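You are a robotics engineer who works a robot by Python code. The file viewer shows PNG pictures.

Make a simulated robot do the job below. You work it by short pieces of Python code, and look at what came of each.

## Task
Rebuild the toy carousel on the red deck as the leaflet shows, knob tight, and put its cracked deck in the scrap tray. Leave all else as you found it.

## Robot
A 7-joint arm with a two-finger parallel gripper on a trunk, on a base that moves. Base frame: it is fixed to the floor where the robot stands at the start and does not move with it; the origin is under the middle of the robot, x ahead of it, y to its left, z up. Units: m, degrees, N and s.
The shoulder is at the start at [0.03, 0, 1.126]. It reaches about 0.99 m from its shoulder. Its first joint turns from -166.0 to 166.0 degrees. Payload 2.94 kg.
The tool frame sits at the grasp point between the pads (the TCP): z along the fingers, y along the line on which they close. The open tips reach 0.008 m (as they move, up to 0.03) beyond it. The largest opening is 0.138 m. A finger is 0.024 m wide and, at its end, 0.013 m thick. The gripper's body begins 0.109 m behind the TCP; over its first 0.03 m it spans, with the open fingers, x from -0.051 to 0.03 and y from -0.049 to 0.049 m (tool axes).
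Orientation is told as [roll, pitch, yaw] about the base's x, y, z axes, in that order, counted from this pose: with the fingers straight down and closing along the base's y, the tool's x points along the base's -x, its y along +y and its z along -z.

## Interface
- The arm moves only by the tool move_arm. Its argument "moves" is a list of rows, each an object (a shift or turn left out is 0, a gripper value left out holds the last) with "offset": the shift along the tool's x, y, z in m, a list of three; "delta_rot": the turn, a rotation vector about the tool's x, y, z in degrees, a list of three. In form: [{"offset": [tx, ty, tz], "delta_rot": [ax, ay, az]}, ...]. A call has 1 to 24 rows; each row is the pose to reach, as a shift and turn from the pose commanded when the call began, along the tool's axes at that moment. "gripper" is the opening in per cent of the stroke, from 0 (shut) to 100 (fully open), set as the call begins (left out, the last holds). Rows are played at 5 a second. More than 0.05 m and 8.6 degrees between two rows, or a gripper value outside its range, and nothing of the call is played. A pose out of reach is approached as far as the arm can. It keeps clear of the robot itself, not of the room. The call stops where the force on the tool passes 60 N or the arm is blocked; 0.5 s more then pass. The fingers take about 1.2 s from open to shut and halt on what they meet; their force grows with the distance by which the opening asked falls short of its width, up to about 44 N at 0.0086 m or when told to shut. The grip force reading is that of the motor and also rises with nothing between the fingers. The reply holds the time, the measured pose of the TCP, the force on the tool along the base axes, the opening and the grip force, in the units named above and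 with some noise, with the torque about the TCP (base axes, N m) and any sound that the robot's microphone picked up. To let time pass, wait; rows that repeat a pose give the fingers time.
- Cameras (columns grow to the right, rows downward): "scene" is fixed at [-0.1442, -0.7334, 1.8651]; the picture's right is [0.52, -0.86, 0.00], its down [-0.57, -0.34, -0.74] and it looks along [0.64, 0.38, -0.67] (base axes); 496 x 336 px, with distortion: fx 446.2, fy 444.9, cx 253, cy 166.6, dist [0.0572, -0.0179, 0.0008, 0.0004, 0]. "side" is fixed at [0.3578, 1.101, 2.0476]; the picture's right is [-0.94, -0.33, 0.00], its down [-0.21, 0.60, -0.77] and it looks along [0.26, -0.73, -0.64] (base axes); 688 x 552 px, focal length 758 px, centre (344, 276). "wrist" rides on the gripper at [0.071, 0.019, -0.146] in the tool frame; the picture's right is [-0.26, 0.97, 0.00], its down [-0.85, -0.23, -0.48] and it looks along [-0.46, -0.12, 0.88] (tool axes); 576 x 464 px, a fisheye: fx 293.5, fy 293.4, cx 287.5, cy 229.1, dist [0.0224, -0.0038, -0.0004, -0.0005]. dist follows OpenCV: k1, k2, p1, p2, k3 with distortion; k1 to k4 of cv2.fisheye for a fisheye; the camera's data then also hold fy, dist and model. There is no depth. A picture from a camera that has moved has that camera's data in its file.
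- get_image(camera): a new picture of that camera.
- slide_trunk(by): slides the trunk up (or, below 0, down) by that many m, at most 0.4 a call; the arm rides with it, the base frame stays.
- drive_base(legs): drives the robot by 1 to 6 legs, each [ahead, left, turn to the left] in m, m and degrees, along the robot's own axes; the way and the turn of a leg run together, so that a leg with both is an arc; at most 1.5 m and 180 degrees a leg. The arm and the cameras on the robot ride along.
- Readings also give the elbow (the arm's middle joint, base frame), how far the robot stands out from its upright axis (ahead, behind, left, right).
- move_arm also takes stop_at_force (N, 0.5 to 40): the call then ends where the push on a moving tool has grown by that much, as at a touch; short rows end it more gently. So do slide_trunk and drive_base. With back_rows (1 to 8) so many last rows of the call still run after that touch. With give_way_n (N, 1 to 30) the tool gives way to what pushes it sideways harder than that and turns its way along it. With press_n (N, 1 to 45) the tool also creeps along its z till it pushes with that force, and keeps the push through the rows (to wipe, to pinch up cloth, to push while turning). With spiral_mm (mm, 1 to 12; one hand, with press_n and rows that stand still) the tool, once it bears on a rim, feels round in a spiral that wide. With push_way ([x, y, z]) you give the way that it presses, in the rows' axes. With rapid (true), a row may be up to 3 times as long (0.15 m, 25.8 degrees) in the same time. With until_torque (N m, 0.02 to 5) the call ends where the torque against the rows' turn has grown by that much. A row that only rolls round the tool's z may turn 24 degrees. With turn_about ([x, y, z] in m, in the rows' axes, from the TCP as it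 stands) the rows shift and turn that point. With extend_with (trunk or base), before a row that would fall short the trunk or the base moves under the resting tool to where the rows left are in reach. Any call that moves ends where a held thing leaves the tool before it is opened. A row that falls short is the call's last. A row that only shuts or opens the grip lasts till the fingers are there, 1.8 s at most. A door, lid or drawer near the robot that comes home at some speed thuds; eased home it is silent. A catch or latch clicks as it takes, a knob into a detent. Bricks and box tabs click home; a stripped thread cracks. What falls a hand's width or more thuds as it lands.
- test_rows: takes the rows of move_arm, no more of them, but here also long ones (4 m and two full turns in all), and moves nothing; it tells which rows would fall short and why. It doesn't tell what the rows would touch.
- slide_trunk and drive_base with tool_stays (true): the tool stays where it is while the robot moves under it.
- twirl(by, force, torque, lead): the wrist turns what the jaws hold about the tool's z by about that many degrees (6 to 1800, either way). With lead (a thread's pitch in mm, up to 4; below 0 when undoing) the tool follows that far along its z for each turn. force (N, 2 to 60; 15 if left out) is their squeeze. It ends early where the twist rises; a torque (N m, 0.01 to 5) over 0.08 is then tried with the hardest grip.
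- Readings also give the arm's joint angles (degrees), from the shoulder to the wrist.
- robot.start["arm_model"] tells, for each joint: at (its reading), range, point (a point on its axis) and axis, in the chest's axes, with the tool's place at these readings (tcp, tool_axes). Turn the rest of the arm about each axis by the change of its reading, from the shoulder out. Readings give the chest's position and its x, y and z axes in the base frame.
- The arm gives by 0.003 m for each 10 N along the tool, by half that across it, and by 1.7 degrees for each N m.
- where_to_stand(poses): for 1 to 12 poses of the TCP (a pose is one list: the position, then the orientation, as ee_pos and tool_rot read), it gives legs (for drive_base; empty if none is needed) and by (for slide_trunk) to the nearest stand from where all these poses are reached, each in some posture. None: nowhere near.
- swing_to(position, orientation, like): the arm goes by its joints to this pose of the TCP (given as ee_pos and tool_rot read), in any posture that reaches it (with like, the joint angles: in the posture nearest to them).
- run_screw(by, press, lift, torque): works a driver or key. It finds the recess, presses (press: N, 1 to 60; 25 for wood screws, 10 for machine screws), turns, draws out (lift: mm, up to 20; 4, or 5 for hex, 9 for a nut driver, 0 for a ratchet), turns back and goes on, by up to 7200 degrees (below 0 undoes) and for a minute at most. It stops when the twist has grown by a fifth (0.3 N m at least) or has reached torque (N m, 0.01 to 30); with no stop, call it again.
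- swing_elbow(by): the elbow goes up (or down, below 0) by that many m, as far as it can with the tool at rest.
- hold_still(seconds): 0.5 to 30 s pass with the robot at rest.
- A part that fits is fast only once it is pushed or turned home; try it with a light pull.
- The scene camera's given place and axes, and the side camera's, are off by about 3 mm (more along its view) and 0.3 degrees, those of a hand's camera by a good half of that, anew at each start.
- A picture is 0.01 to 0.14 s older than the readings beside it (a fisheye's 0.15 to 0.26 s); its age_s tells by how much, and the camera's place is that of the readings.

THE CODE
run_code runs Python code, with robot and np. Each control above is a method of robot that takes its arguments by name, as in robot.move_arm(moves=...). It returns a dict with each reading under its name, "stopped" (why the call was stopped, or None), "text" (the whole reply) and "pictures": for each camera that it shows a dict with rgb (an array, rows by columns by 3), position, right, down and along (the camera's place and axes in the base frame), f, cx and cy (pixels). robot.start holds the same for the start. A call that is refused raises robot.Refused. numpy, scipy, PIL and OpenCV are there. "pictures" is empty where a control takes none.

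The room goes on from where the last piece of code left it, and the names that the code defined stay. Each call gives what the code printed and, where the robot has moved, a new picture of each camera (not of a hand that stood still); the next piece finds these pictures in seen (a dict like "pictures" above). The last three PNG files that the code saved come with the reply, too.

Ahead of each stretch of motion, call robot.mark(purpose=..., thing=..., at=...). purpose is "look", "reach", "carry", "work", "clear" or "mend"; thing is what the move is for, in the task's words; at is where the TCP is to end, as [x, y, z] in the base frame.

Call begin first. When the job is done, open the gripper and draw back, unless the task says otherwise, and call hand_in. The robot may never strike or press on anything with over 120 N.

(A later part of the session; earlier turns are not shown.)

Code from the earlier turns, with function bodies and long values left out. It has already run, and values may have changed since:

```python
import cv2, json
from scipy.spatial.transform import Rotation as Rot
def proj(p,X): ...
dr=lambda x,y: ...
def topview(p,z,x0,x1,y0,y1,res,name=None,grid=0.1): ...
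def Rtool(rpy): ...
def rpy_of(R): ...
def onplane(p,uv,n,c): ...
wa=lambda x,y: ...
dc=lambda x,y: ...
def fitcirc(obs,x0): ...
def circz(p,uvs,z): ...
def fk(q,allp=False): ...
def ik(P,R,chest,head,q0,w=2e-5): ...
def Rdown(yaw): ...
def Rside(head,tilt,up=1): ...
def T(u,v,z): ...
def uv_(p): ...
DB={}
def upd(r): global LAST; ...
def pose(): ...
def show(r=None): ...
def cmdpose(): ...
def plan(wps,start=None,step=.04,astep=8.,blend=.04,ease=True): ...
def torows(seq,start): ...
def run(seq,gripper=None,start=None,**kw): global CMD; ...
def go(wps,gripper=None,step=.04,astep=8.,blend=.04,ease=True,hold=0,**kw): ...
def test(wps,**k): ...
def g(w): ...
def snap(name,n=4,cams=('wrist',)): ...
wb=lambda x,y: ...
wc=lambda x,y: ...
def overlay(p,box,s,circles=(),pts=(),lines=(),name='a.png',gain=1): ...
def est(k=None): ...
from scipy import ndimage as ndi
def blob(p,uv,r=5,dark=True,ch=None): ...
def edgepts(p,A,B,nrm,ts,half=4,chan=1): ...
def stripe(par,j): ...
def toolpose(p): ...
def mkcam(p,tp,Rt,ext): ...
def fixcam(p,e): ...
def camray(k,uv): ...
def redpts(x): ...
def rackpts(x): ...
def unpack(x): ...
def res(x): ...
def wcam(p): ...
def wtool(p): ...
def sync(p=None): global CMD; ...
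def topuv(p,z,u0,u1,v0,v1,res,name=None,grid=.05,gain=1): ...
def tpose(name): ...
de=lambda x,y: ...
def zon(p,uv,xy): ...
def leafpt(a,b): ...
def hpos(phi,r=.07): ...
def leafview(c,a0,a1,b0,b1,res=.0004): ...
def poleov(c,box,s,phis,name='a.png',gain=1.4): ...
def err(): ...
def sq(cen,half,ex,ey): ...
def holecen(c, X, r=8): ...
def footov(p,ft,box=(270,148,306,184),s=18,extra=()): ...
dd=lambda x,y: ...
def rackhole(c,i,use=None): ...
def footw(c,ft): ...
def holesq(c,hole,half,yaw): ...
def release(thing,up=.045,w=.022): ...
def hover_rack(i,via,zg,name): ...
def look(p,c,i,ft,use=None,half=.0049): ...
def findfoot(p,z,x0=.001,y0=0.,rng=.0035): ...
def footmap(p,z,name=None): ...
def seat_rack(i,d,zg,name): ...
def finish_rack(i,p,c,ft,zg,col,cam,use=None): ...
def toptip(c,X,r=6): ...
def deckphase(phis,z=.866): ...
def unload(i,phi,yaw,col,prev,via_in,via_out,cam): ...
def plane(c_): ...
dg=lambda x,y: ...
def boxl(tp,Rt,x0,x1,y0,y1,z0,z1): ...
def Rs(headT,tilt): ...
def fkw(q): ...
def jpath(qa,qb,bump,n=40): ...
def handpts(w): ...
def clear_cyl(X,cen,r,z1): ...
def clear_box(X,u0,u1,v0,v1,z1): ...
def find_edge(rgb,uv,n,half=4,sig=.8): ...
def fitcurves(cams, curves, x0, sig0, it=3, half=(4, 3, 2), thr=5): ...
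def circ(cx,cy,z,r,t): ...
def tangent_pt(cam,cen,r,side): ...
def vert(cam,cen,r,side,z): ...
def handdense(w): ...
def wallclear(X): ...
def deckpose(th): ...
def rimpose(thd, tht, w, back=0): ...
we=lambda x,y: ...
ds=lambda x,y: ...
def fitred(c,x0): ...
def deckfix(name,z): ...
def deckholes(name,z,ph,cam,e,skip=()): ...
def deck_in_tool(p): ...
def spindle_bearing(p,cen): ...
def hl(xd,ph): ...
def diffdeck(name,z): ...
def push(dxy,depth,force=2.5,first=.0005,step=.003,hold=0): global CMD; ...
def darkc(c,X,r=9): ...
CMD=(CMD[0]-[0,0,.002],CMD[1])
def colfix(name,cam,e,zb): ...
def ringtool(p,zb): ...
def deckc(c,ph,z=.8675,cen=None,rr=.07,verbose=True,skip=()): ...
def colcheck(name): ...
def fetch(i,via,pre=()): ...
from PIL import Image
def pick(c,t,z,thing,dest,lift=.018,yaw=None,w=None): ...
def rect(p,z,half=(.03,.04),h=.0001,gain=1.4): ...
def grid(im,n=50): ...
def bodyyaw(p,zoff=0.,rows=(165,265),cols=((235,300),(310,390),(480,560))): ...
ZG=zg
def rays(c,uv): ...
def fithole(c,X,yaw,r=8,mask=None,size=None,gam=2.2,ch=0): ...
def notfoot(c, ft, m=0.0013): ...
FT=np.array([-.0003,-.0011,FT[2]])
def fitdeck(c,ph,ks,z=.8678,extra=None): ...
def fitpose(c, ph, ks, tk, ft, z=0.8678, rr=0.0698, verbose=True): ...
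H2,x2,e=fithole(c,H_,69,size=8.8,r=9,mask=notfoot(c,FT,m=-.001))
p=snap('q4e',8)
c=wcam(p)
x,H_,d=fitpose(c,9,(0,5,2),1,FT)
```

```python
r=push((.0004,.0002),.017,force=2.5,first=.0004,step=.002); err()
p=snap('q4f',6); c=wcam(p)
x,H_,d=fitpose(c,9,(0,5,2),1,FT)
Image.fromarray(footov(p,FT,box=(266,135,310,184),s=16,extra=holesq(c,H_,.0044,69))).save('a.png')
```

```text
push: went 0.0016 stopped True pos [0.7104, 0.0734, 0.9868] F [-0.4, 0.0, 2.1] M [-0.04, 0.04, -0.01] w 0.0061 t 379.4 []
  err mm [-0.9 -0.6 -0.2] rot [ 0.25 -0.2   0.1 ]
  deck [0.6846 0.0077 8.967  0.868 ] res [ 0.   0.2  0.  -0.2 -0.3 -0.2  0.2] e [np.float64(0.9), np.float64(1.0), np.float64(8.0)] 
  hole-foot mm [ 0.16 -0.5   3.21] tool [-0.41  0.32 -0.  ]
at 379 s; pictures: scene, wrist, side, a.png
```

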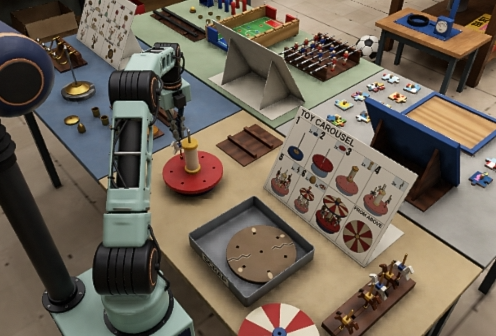

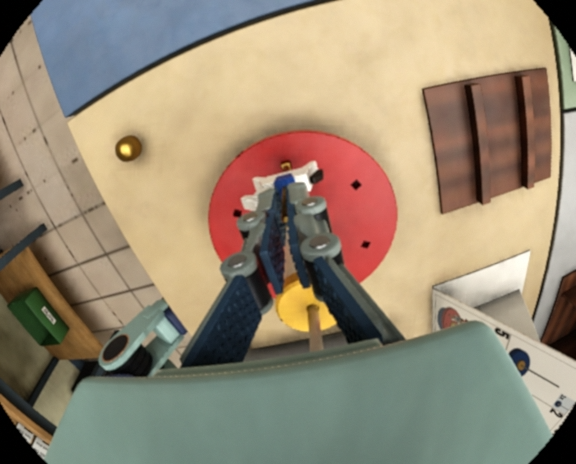

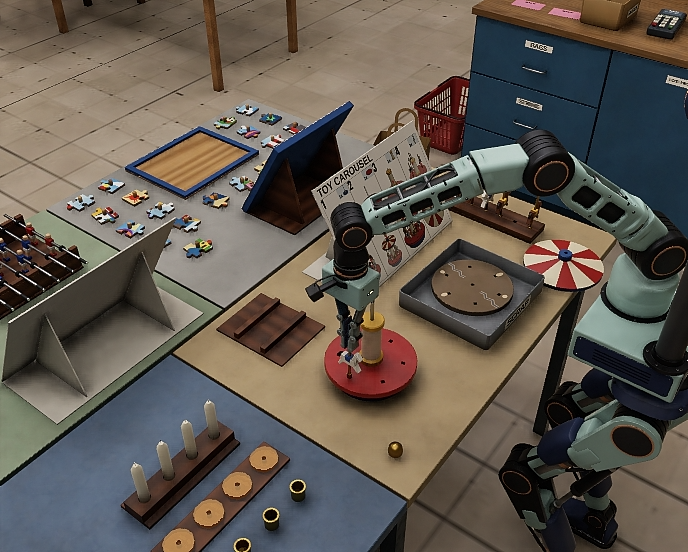

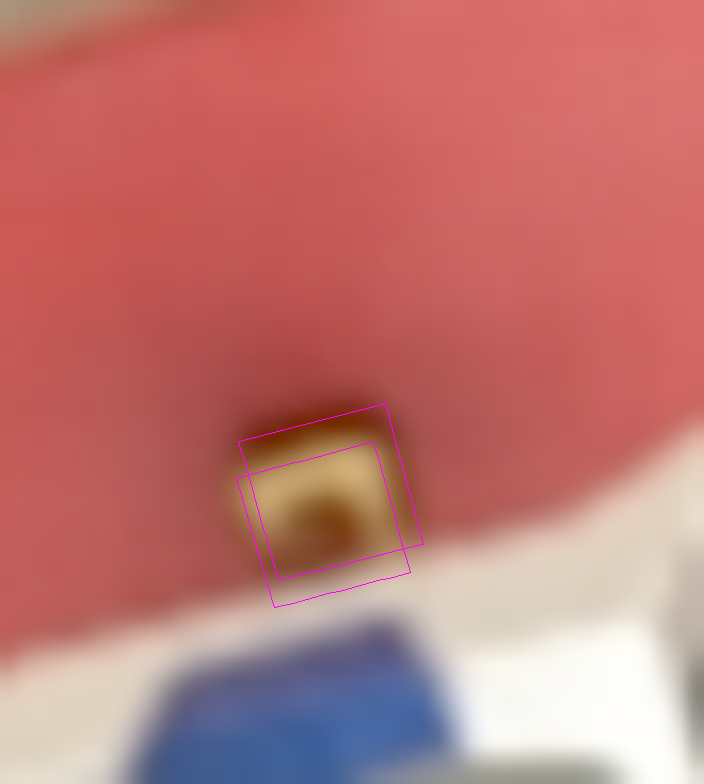

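```python
import matplotlib; matplotlib.use('Agg'); import matplotlib.pyplot as plt
def prof(p,z,along,c0,rng=(-.012,.014),wid=.002,gam=2.2):
    w=wtool(p); s=np.arange(rng[0],rng[1],.0001); t=np.arange(-wid,wid+1e-6,.0002); S,T_=np.meshgrid(s,t,indexing='ij')
    P=np.c_[S.ravel(),c0+T_.ravel(),np.full(S.size,z)] if along=='x' else np.c_[c0+T_.ravel(),S.ravel(),np.full(S.size,z)]
    uv=proj(w,P); return s*1000,np.stack([ndi.map_coordinates((p['rgb'][...,k]/255.)**gam,[uv[:,1],uv[:,0]],order=3).reshape(S.shape).mean(1) for k in range(3)],-1)
fig,ax=plt.subplots(2,2,figsize=(15,11))
zc=.1197
for nm in ('q4a','q4c','q4d','q4e','q4f'):
    P=DB[nm+'_wr']; s,v=prof(P,zc,'x',-.001,rng=(-.006,.012)); ax[0,0].plot(s,v[:,0],label=nm); ax[0,1].plot(s,v[:,1],label=nm)
    s,v=prof(P,zc,'y',.0032,rng=(-.010,.008),wid=.0004); ax[1,0].plot(s,v[:,0],label=nm)
    s,v=prof(P,zc,'y',.0005,rng=(-.010,.008),wid=.0006); ax[1,1].plot(s,v[:,1],label=nm)
    cc=wcam(P); x,H_,d=fitpose(cc,9,(0,5),1,FT,verbose=False); print(nm,'hole in tool',((cc['Rt'].T@(H_-cc['tp']))*1000).round(2))
for a in ax.ravel(): a.grid(); a.legend()
plt.tight_layout(); plt.savefig('a.png',dpi=80); plt.close()
```

```text
Traceback (most recent call last):
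  File "code109", line 2, in <module>
    import matplotlib; matplotlib.use('Agg'); import matplotlib.pyplot as plt
    ^^^^^^^^^^^^^^^^^
ModuleNotFoundError: No module named 'matplotlib'
at 379 s; pictures: none, as the robot has not moved
```

```python
def prof(p,z,along,c0,rng=(-.012,.014),wid=.002,gam=2.2):
    w=wtool(p); s=np.arange(rng[0],rng[1],.0001); t=np.arange(-wid,wid+1e-6,.0002); S,T_=np.meshgrid(s,t,indexing='ij')
    P=np.c_[S.ravel(),c0+T_.ravel(),np.full(S.size,z)] if along=='x' else np.c_[c0+T_.ravel(),S.ravel(),np.full(S.size,z)]
    uv=proj(w,P); return s*1000,np.stack([ndi.map_coordinates((p['rgb'][...,k]/255.)**gam,[uv[:,1],uv[:,0]],order=3).reshape(S.shape).mean(1) for k in range(3)],-1)
COLS=[(0,0,0),(220,0,0),(0,150,0),(0,0,220),(200,0,200),(0,170,170),(200,140,0)]
def plot(curves,W=760,H=460,ymax=None):
    im=np.full((H,W,3),255,np.uint8); x0=min(c[0][0] for c in curves); x1=max(c[0][-1] for c in curves); ymax=ymax or max(c[1].max() for c in curves)*1.05
    fx=lambda x:(x-x0)/(x1-x0)*(W-20)+10; fy=lambda y:H-20-y/ymax*(H-30)
    for x in range(int(np.ceil(x0)),int(x1)+1):
        cv2.line(im,(int(fx(x)),0),(int(fx(x)),H-20),(215,215,215),1); cv2.putText(im,str(x),(int(fx(x))-6,H-5),0,.4,(0,0,0))
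    for i,(s,v,l) in enumerate(curves):
        cv2.polylines(im,[np.c_[fx(s),fy(v)].round().astype(np.int32)],False,COLS[i%7],1,cv2.LINE_AA); cv2.putText(im,l,(15,20+16*i),0,.5,COLS[i%7])
    return im
zc=.1197; cu=[[],[],[],[]]
for nm in ('q4a','q4c','q4d','q4e','q4f'):
    P=DB[nm+'_wr']; s,v=prof(P,zc,'x',-.001,rng=(-.006,.012)); cu[0].append((s,v[:,0],nm)); cu[1].append((s,v[:,1],nm))
    s,v=prof(P,zc,'y',.0032,rng=(-.010,.008),wid=.0004); cu[2].append((s,v[:,0],nm))
    s,v=prof(P,zc,'y',.0000,rng=(-.010,.008),wid=.0006); cu[3].append((s,v[:,1],nm))
    cc=wcam(P); x,H_,d=fitpose(cc,9,(0,5),1,FT,verbose=False); print(nm,'hole in tool',((cc['Rt'].T@(H_-cc['tp']))*1000).round(2))
ims=[plot(c_) for c_ in cu]; Image.fromarray(np.vstack([np.hstack(ims[:2]),np.hstack(ims[2:])])).save('a.png')
```

```text
q4a hole in tool [  1.46  -0.13 153.21]
q4c hole in tool [ -0.62  -1.42 125.06]
q4d hole in tool [ -0.75  -1.56 119.99]
q4e hole in tool [  0.29  -0.27 121.41]
q4f hole in tool [ -0.67  -0.68 119.04]
at 379 s; pictures: a.png
```

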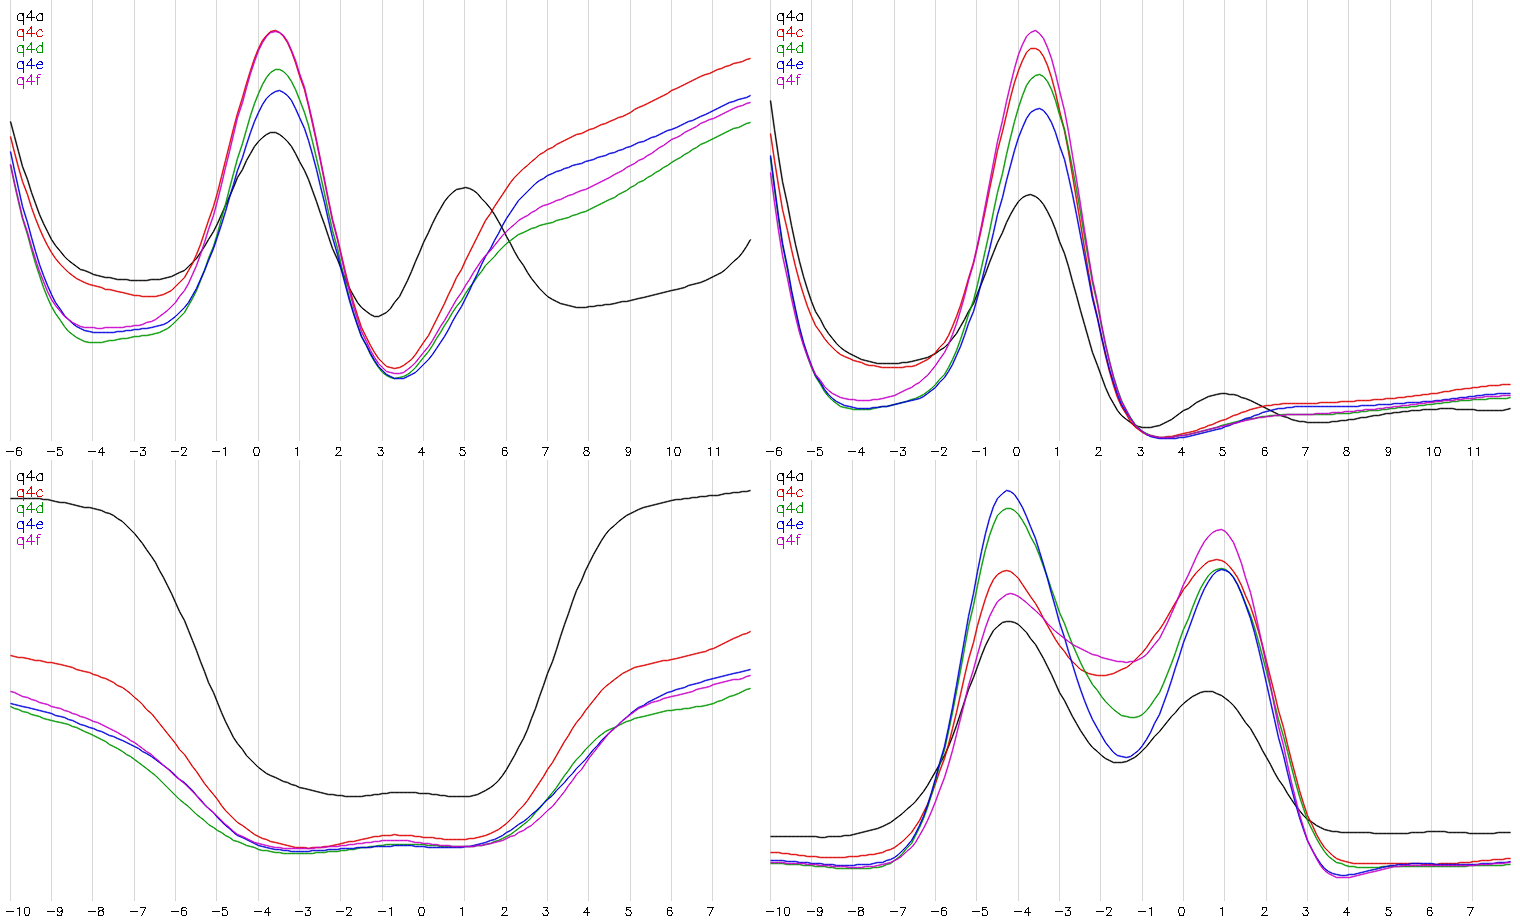

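```python
FT=np.array([.0005,-.0010,.1097]); FL=.010
def slide(dt,n=7,hold=5,press=2.5):
    global CMD
    p0,R_=CMD; d=R_@np.array([dt[0],dt[1],0]); e=est(); zb=(e[0][2]+e[1][2])/2-p0[2]
    seq=[(p0+d*(i+1)/n,R_) for i in range(n)]; seq+=[seq[-1]]*hold
    r=run(seq,None,(p0,R_),press_n=press); e=est(); z=(e[0][2]+e[1][2])/2
    CMD=(np.array([p0[0]+d[0],p0[1]+d[1],z]),R_); print('  slide: sank',round(p0[2]+zb-z,4),'stop',r['stopped'],r['ee_pos'],'F',r['force'],'M',r['moment'],'t',r['time']); print(r['text'])
    return r
robot.mark(purpose='work',thing='white horse',at=[CMD[0][0],CMD[0][1],ZG+.031])
r=slide((-.0017,.0005))
p=snap('q4g',6); c=wcam(p)
x,H_,d=fitpose(c,9,(0,5),1,FT-[0,0,.001])
Image.fromarray(footov(p,FT,box=(266,135,310,184),s=16,extra=holesq(c,H_,.0044,69))).save('a.png')
```

```text
slide: sank 0.0003 stop None [0.7118, 0.0714, 0.9863] F [0.3, 1.7, 2.1] M [0.07, 0.04, 0.01] t 381.9
time: 381.9
ee_pos: [0.7118, 0.0714, 0.9863]
tool_rot: [0.0, 0.4, -110.5]
force: [0.3, 1.7, 2.1]
mean force: [-0.25, 0.88, 2.43]
moment: [0.07, 0.04, 0.01]
grip_width: 0.0061
grip_force: 42.5
joint angles: [-49.3, 45.7, -2.0, 65.1, 1.8, 68.8, 140.1]
elbow: [0.4153, -0.0991, 1.3509]
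joints allow a turn about the tool's z of: [40.0, -340.0]
trunk travel left (down, up): [-0.345, 0.109]
robot x, y, heading: [0.1506, -0.234, -17.6]
stands out: [0.493, 0.283, 0.56, 0.283]
chest position: [0.1466, -0.2358, 1.1247]
chest axes: [[0.9529, -0.3033, 0.0002], [0.3033, 0.9529, 0.0001], [-0.0002, -0.0001, 1.0]]
  deck [0.6858 0.0078 8.4483 0.8685] res [ 0.1  0.3 -0.1 -0.3  0.7] e [np.float64(1.1), np.float64(1.4)] 
  hole-foot mm [ 0.11 -0.54  1.54] tool [-0.47  0.29 -0.  ]
at 382 s; pictures: scene, wrist, side, a.png
```

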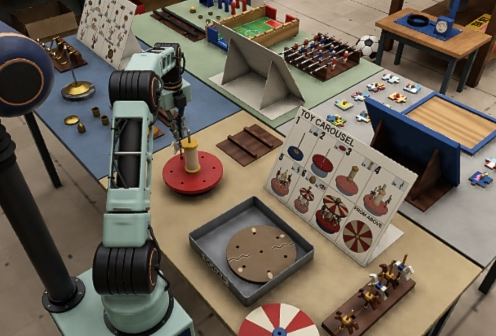

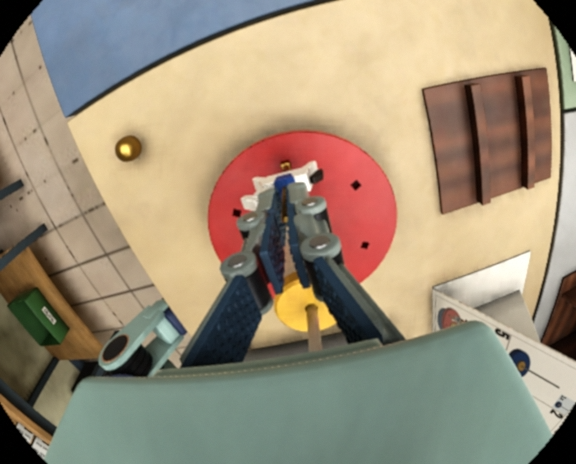

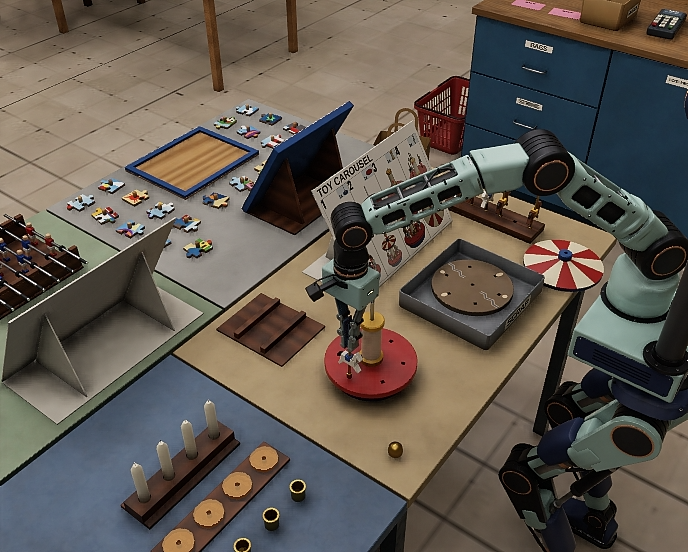

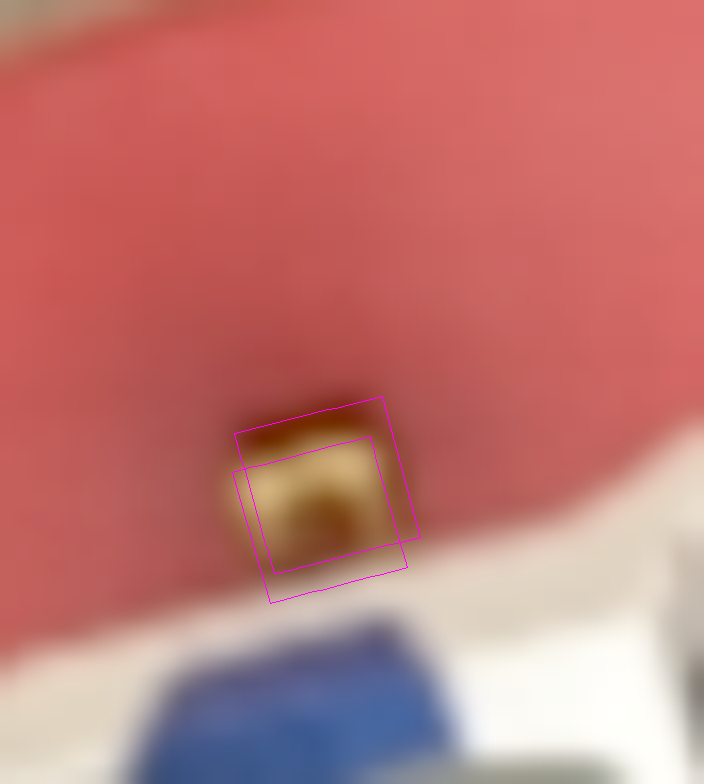

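```python
r=slide((-.0010,0),n=6,hold=3,press=3)
p=snap('q4h',8); c=wcam(p)
x,H_,d=fitpose(c,8.5,(0,5),1,FT-[0,0,.001])
Image.fromarray(footov(p,FT,box=(266,135,310,184),s=16,extra=holesq(c,H_,.0044,69))).save('a.png')
cu=[[],[],[],[]]
for nm in ('q4a','q4e','q4f','q4g','q4h'):
    P=DB[nm+'_wr']; s,v=prof(P,zc,'x',-.001,rng=(-.006,.012)); cu[0].append((s,v[:,0],nm)); cu[1].append((s,v[:,1],nm))
    s,v=prof(P,zc,'y',.0032,rng=(-.010,.008),wid=.0004); cu[2].append((s,v[:,0],nm))
    s,v=prof(P,zc,'y',.0000,rng=(-.010,.008),wid=.0006); cu[3].append((s,v[:,1],nm))
    cc=wcam(P); x,H_,d=fitpose(cc,9,(0,5),1,FT,verbose=False); print(nm,'hole in tool',((cc['Rt'].T@(H_-cc['tp']))*1000).round(2))
ims=[plot(c_) for c_ in cu]; Image.fromarray(np.vstack([np.hstack(ims[:2]),np.hstack(ims[2:])])).save('b.png')
```

```text
slide: sank 0.0003 stop None [0.7098, 0.0711, 0.9859] F [0.2, -0.5, 3.0] M [0.06, -0.01, 0.0] t 383.9
time: 383.9
ee_pos: [0.7098, 0.0711, 0.9859]
tool_rot: [0.0, 0.4, -110.5]
force: [0.2, -0.5, 3.0]
mean force: [0.02, 0.76, 2.98]
moment: [0.06, -0.01, 0.0]
grip_width: 0.0061
grip_force: 42.8
joint angles: [-49.3, 45.5, -2.1, 65.5, 1.7, 68.6, 140.0]
elbow: [0.4141, -0.0993, 1.3533]
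joints allow a turn about the tool's z of: [40.0, -340.0]
trunk travel left (down, up): [-0.345, 0.109]
robot x, y, heading: [0.1506, -0.234, -17.6]
stands out: [0.493, 0.283, 0.558, 0.283]
chest position: [0.1466, -0.2358, 1.1247]
chest axes: [[0.9529, -0.3033, 0.0002], [0.3033, 0.9529, 0.0002], [-0.0002, -0.0001, 1.0]]
  deck [0.6849 0.008  8.5182 0.8682] res [ 0.   0.2 -0.  -0.2  0.4] e [np.float64(1.2), np.float64(1.2)] 
  hole-foot mm [0.69 0.68 1.65] tool [0.88 0.41 0.01]
q4a hole in tool [  1.46  -0.13 153.21]
q4e hole in tool [  0.29  -0.27 121.41]
q4f hole in tool [ -0.67  -0.68 119.04]
q4g hole in tool [  0.04  -0.71 118.15]
q4h hole in tool [  1.39  -0.59 118.06]
at 384 s; pictures: scene, wrist, side, a.png, b.png
```

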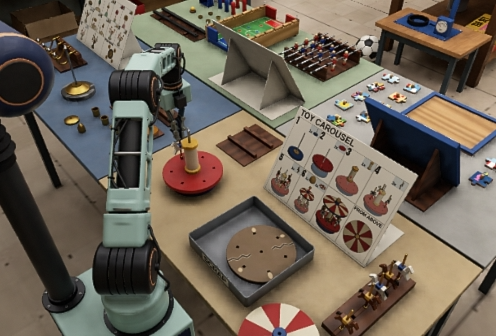

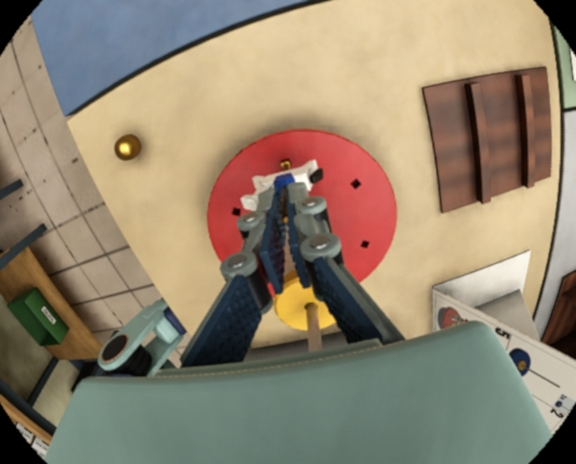

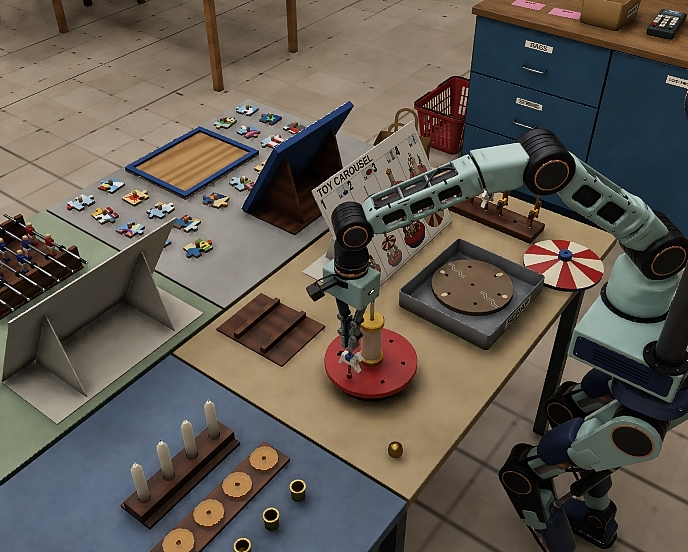

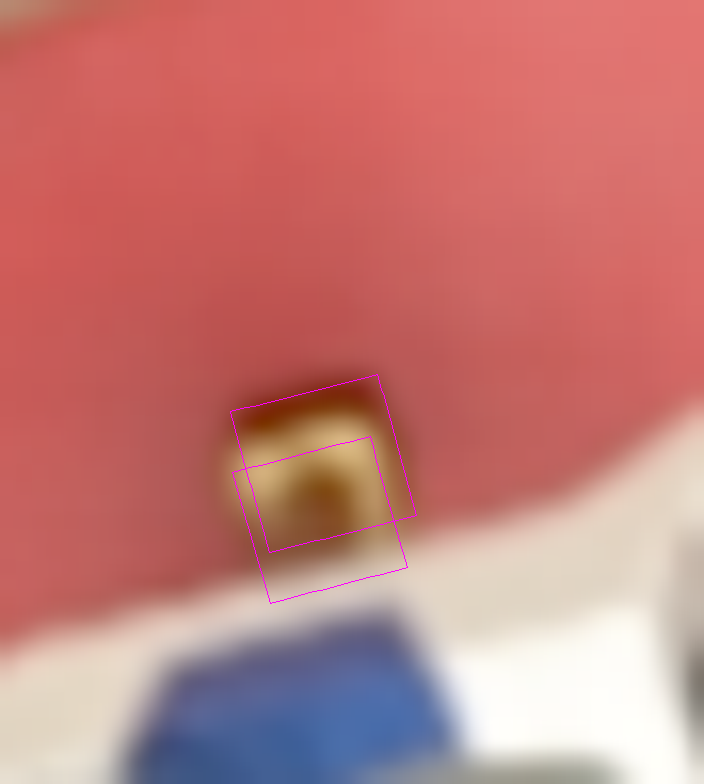

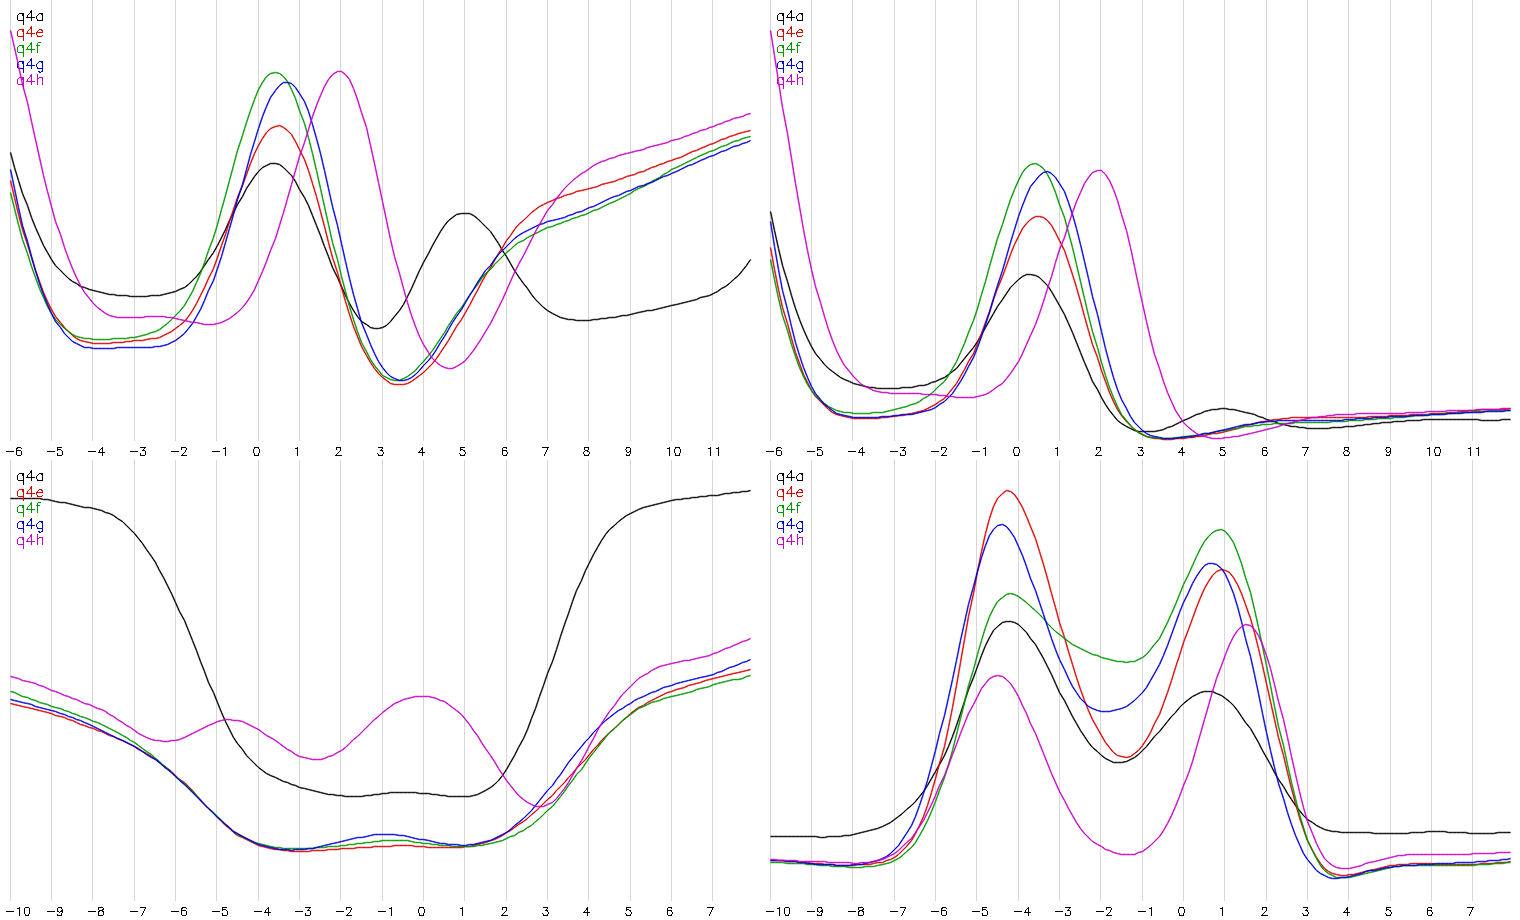

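```python
def poletop(p,z):
    w=wtool(p); q,X=toptip(w,np.array([0,0,z]),8); return X
for nm in ('p4c','q4a','q4d','q4f','q4g','q4h'):
    P=DB[nm+'_wr']; X=poletop(P,.0059); f_,s_=findfoot(P,.1113); cc=wcam(P)
    print(nm,(X*1000).round(2),(f_*1000).round(2),s_,'lean world mm/105',((cc['Rt']@(f_-X))*1000).round(2),'tp',cc['tp'].round(4))
for nm in ('h0b','h0c','h0d','r0a','r4a'):
    P=DB[nm+'_wr']; X=poletop(P,.0076); f_,s_=findfoot(P,.113); cc=wcam(P)
    print(nm,(X*1000).round(2),(f_*1000).round(2),s_,'tp',cc['tp'].round(4),P['w'])
ims=[overlay(wtool(DB[k+'_wr']),(270,148,306,184),11,name=None,gain=1.5) for k in ('q4a','q4c','q4d','q4e','q4f','q4g','q4h','h0c')]
Image.fromarray(np.vstack([np.hstack(ims[:4]),np.hstack(ims[4:])])).save('a.png')
ims=[overlay(DB[k+'_si'],(330,335,370,390),9,name=None,gain=1.3) for k in ('q4a','q4b')]+[overlay(seen['side'],(330,335,370,390),9,name=None,gain=1.3)]
Image.fromarray(np.hstack(ims)).save('b.png')
```

```text
p4c [-0.66 -1.01  5.9 ] [ -0.4  -1.3 111.3] 2.18 lean world mm/105 [   0.22    0.21 -105.4 ] tp [ 0.4811 -0.6423  0.965 ]
q4a [-0.33 -0.98  5.9 ] [ -0.2  -1.  111.3] 2.05 lean world mm/105 [   0.44    0.53 -105.4 ] tp [0.7096 0.07   1.0214]
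q4d [-0.3  -0.85  5.9 ] [  0.   -0.9 111.3] 2.12 lean world mm/105 [   0.47    0.66 -105.4 ] tp [0.7108 0.0717 0.9881]
q4f [-0.36 -0.86  5.9 ] [  0.   -0.7 111.3] 2.12 lean world mm/105 [   0.59    0.7  -105.4 ] tp [0.7102 0.0727 0.9871]
q4g [-0.3  -0.85  5.9 ] [  0.2  -1.  111.3] 2.12 lean world mm/105 [   0.32    1.19 -105.39] tp [0.7118 0.0717 0.9866]
q4h [-0.54 -0.97  5.9 ] [  1.3  -0.8 111.3] 2.11 lean world mm/105 [   1.05    2.3  -105.39] tp [0.7102 0.0707 0.9862]
h0b [ 1.22 -0.55  7.6 ] [  4.5   2.2 113. ] 1.29 tp [ 0.6949 -0.0617  0.9786] 0.0221
h0c [ 0.29 -1.29  7.6 ] [  4.5   1.4 113. ] 1.3 tp [ 0.6938 -0.0611  0.9782] 0.0063
h0d [ 0.27 -1.24  7.6 ] [  0.5  -0.7 113. ] 2.04 tp [ 0.6963 -0.0618  0.9994] 0.0063
r0a [ 0.13 -0.98  7.6 ] [  0.4  -0.4 113. ] 2.17 tp [ 0.6523 -0.7006  0.9812] 0.0063
r4a [ 0.12 -0.92  7.6 ] [  0.3  -0.6 113. ] 2.16 tp [ 0.482  -0.6432  0.9649] 0.0064
at 384 s; pictures: a.png, b.png
```

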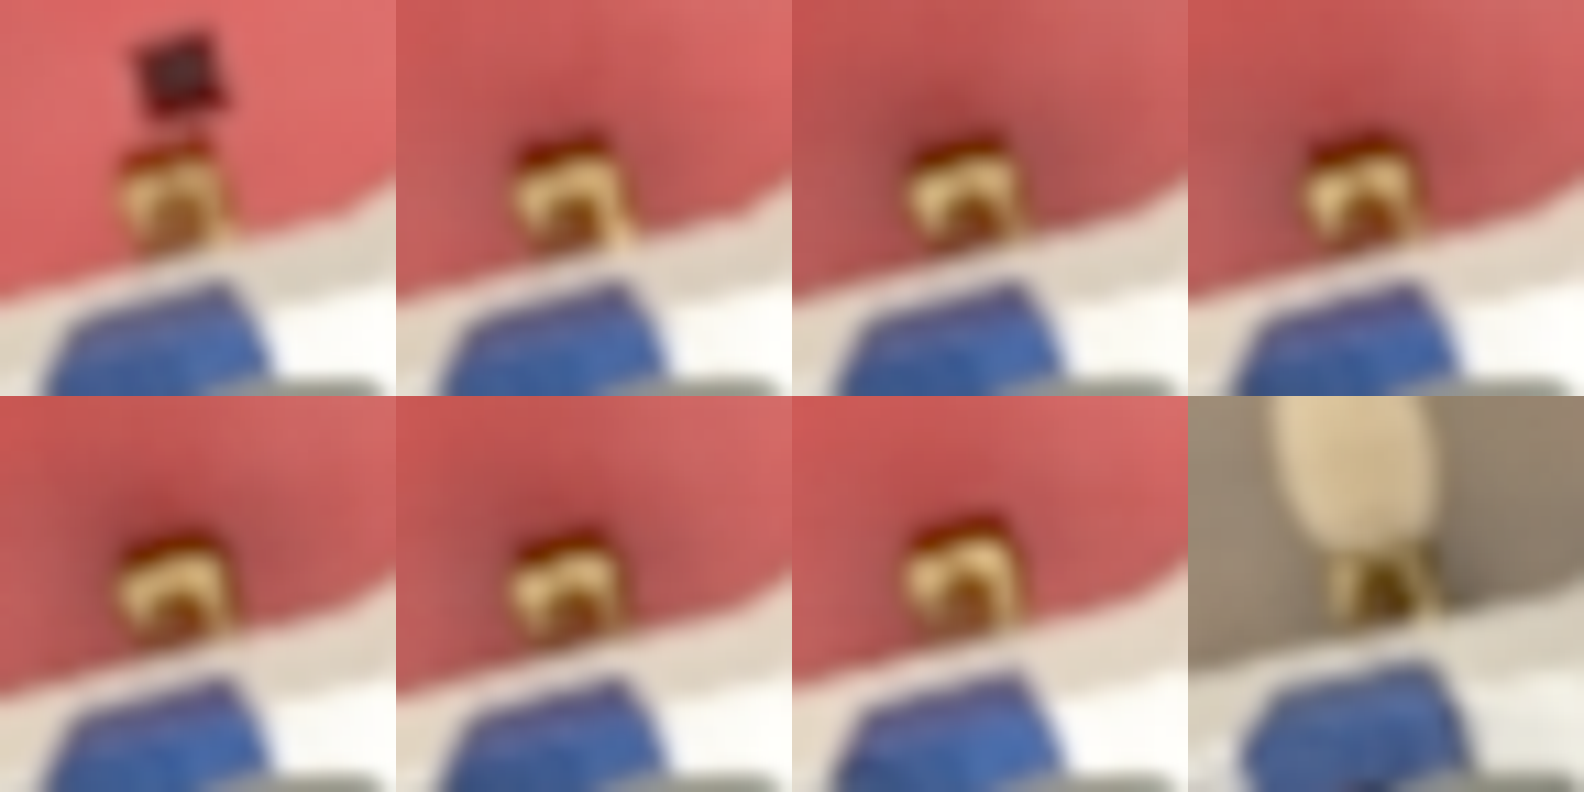

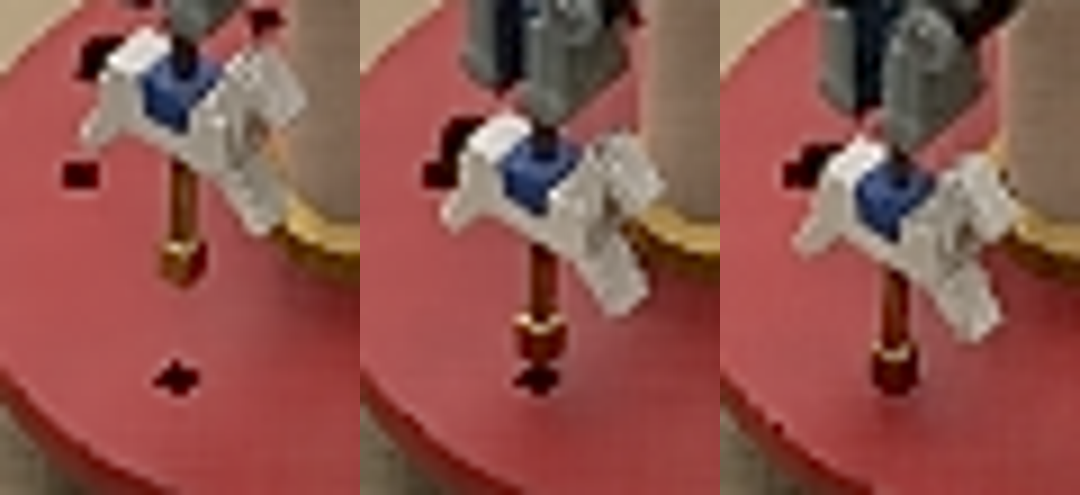

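```python
r=slide((.0005,0),n=2,hold=5,press=9)
p=snap('q4i',8,cams=('wrist','side')); c=wcam(p)
f_,s_=findfoot(p,.1113); print(f_,s_)
x,H_,d=fitpose(c,8.5,(0,5),1,f_+[.0003,0,-.003])
Image.fromarray(footov(p,f_,box=(266,135,310,184),s=16,extra=holesq(c,H_,.0044,69))).save('a.png')
```

```text
slide: sank 0.0018 stop None [0.7093, 0.0698, 0.9842] F [-0.2, -0.3, 7.3] M [0.05, 0.0, 0.01] t 385.6
time: 385.6
ee_pos: [0.7093, 0.0698, 0.9842]
tool_rot: [0.1, 0.5, -110.5]
force: [-0.2, -0.3, 7.3]
mean force: [-0.01, 0.07, 8.2]
moment: [0.05, 0.0, 0.01]
grip_width: 0.0061
grip_force: 42.2
joint angles: [-49.3, 45.6, -2.1, 65.7, 1.8, 68.2, 140.0]
elbow: [0.418, -0.1006, 1.3515]
joints allow a turn about the tool's z of: [40.0, -340.0]
trunk travel left (down, up): [-0.345, 0.109]
robot x, y, heading: [0.1506, -0.234, -17.6]
stands out: [0.493, 0.283, 0.558, 0.283]
chest position: [0.147, -0.2367, 1.1247]
chest axes: [[0.9529, -0.3033, 0.0006], [0.3033, 0.9529, 0.0006], [-0.0007, -0.0004, 1.0]]
[ 0.0014 -0.0012  0.1113] 2.11
  deck [0.6847 0.0101 8.932  0.8742] res [ 0.5  2.3 -0.7 -2.9  6.4] e [np.float64(1.5), np.float64(1.4)] 
  hole-foot mm [-0.15  1.93  9.01] tool [ 1.75 -0.81  0.01]
at 386 s; pictures: scene, wrist, side, a.png
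```

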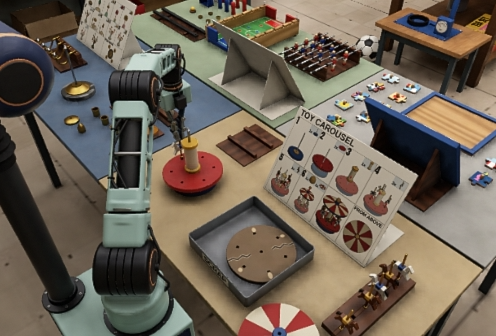

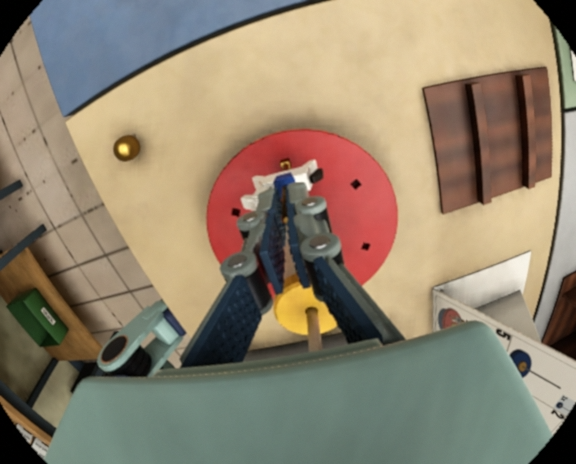

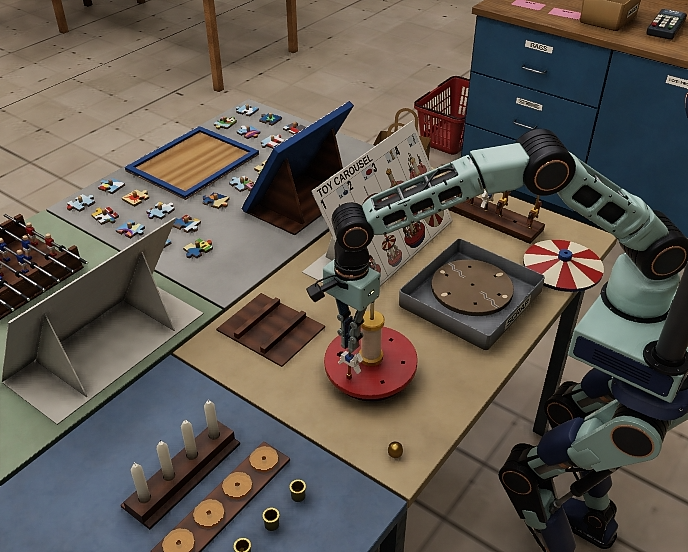

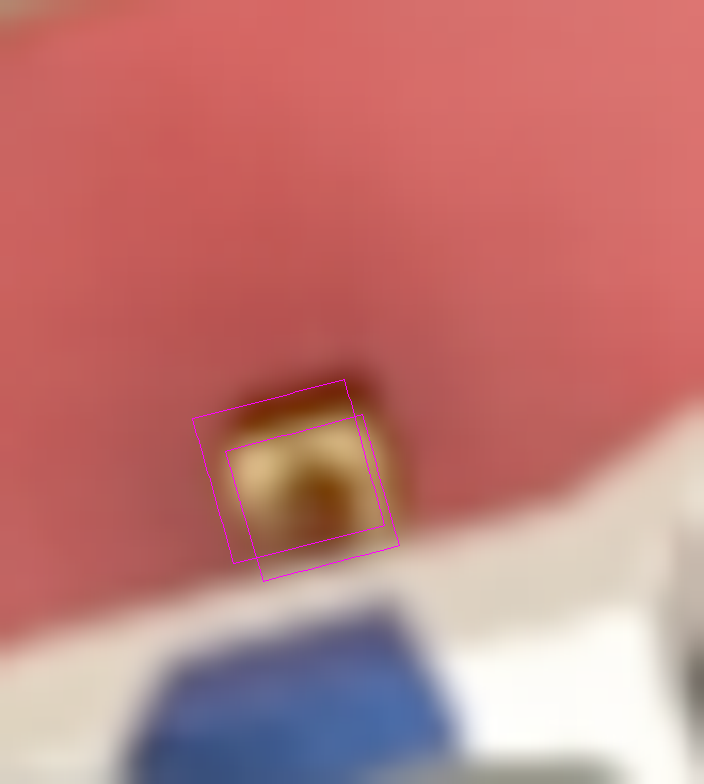

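```python
robot.mark(purpose='mend',thing='white horse',at=list(CMD[0]+[0,0,.009]))
top=poletop(p,.0059); f_=f_+[.0003,0,0]
ax_=c['Rt']@(f_-top); ax_/=np.linalg.norm(ax_); rv=np.cross(ax_,[0,0,-1.]); print('lean',np.degrees(rv).round(2))
Rn=Rot.from_rotvec(rv*.85).as_matrix()@CMD[1]; fb=np.array([f_[0],f_[1],.1193])
sh=CMD[1]@fb-Rn@fb; print(sh)
go([(CMD[0]+[0,0,.004],None),(CMD[0]+sh+[0,0,.0105],Rn)],step=.004,blend=.002,ease=False,hold=2); err()
p=snap('q4j',10,cams=('wrist','side')); c=wcam(p)
f_,s_=findfoot(p,.1113); top=poletop(p,.0059); print(f_,s_,top,'lean',((c['Rt']@(f_-top))*1000).round(2),'yaw',bodyyaw(p))
x,H_,d=fitpose(c,8.5,(0,5),1,f_+[.0003,0,-.003])
H2,x2,e=fithole(c,H_,69,size=8.8,r=9,mask=notfoot(c,f_,m=-.001)); print(x2.round(2),e,'direct',((c['Rt'].T@(H2-c['tp']))*1000).round(2))
Image.fromarray(footov(p,f_,box=(266,135,310,184),s=16,extra=holesq(c,H_,.0044,69))).save('a.png')
Image.fromarray(grid(rect(p,.065))).save('b.png')
```

```text
lean [-1.6   0.63  0.  ]
[0.0011 0.0028 0.    ]
t 386.6 pos [0.7111, 0.0737, 0.991] rot [0.3, -1.1, -110.6] F [0.4, 0.7, -0.8] M [-0.04, 0.03, -0.01] w 0.0061 gf 42.3 q [-50.2, 46.7, -2.6, 62.7, 1.0, 71.4, 141.0] stop None
    ['mean force: [0.19, 0.02, 0.19]']
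  err mm [-1.  -1.  -4.4] rot [ 0.23 -0.42  0.11]
[ 0.0015 -0.001   0.1113] 2.11 [-0.0006 -0.001   0.0059] lean [   0.56   -0.23 -105.42] yaw -0.0
  deck [0.6853 0.0073 8.1826 0.8683] res [ 0.   0.2 -0.1 -0.2  0.5] e [np.float64(1.1), np.float64(1.3)] 
  hole-foot mm [ 0.14 -0.89 -3.2 ] tool [-0.78  0.45  0.02]
[-1.15  0.23 65.36  8.8   2.    0.36 -0.12] 1.0055429233953646 direct [  0.89  -1.73 122.51]
at 387 s; pictures: scene, wrist, side, a.png, b.png
```

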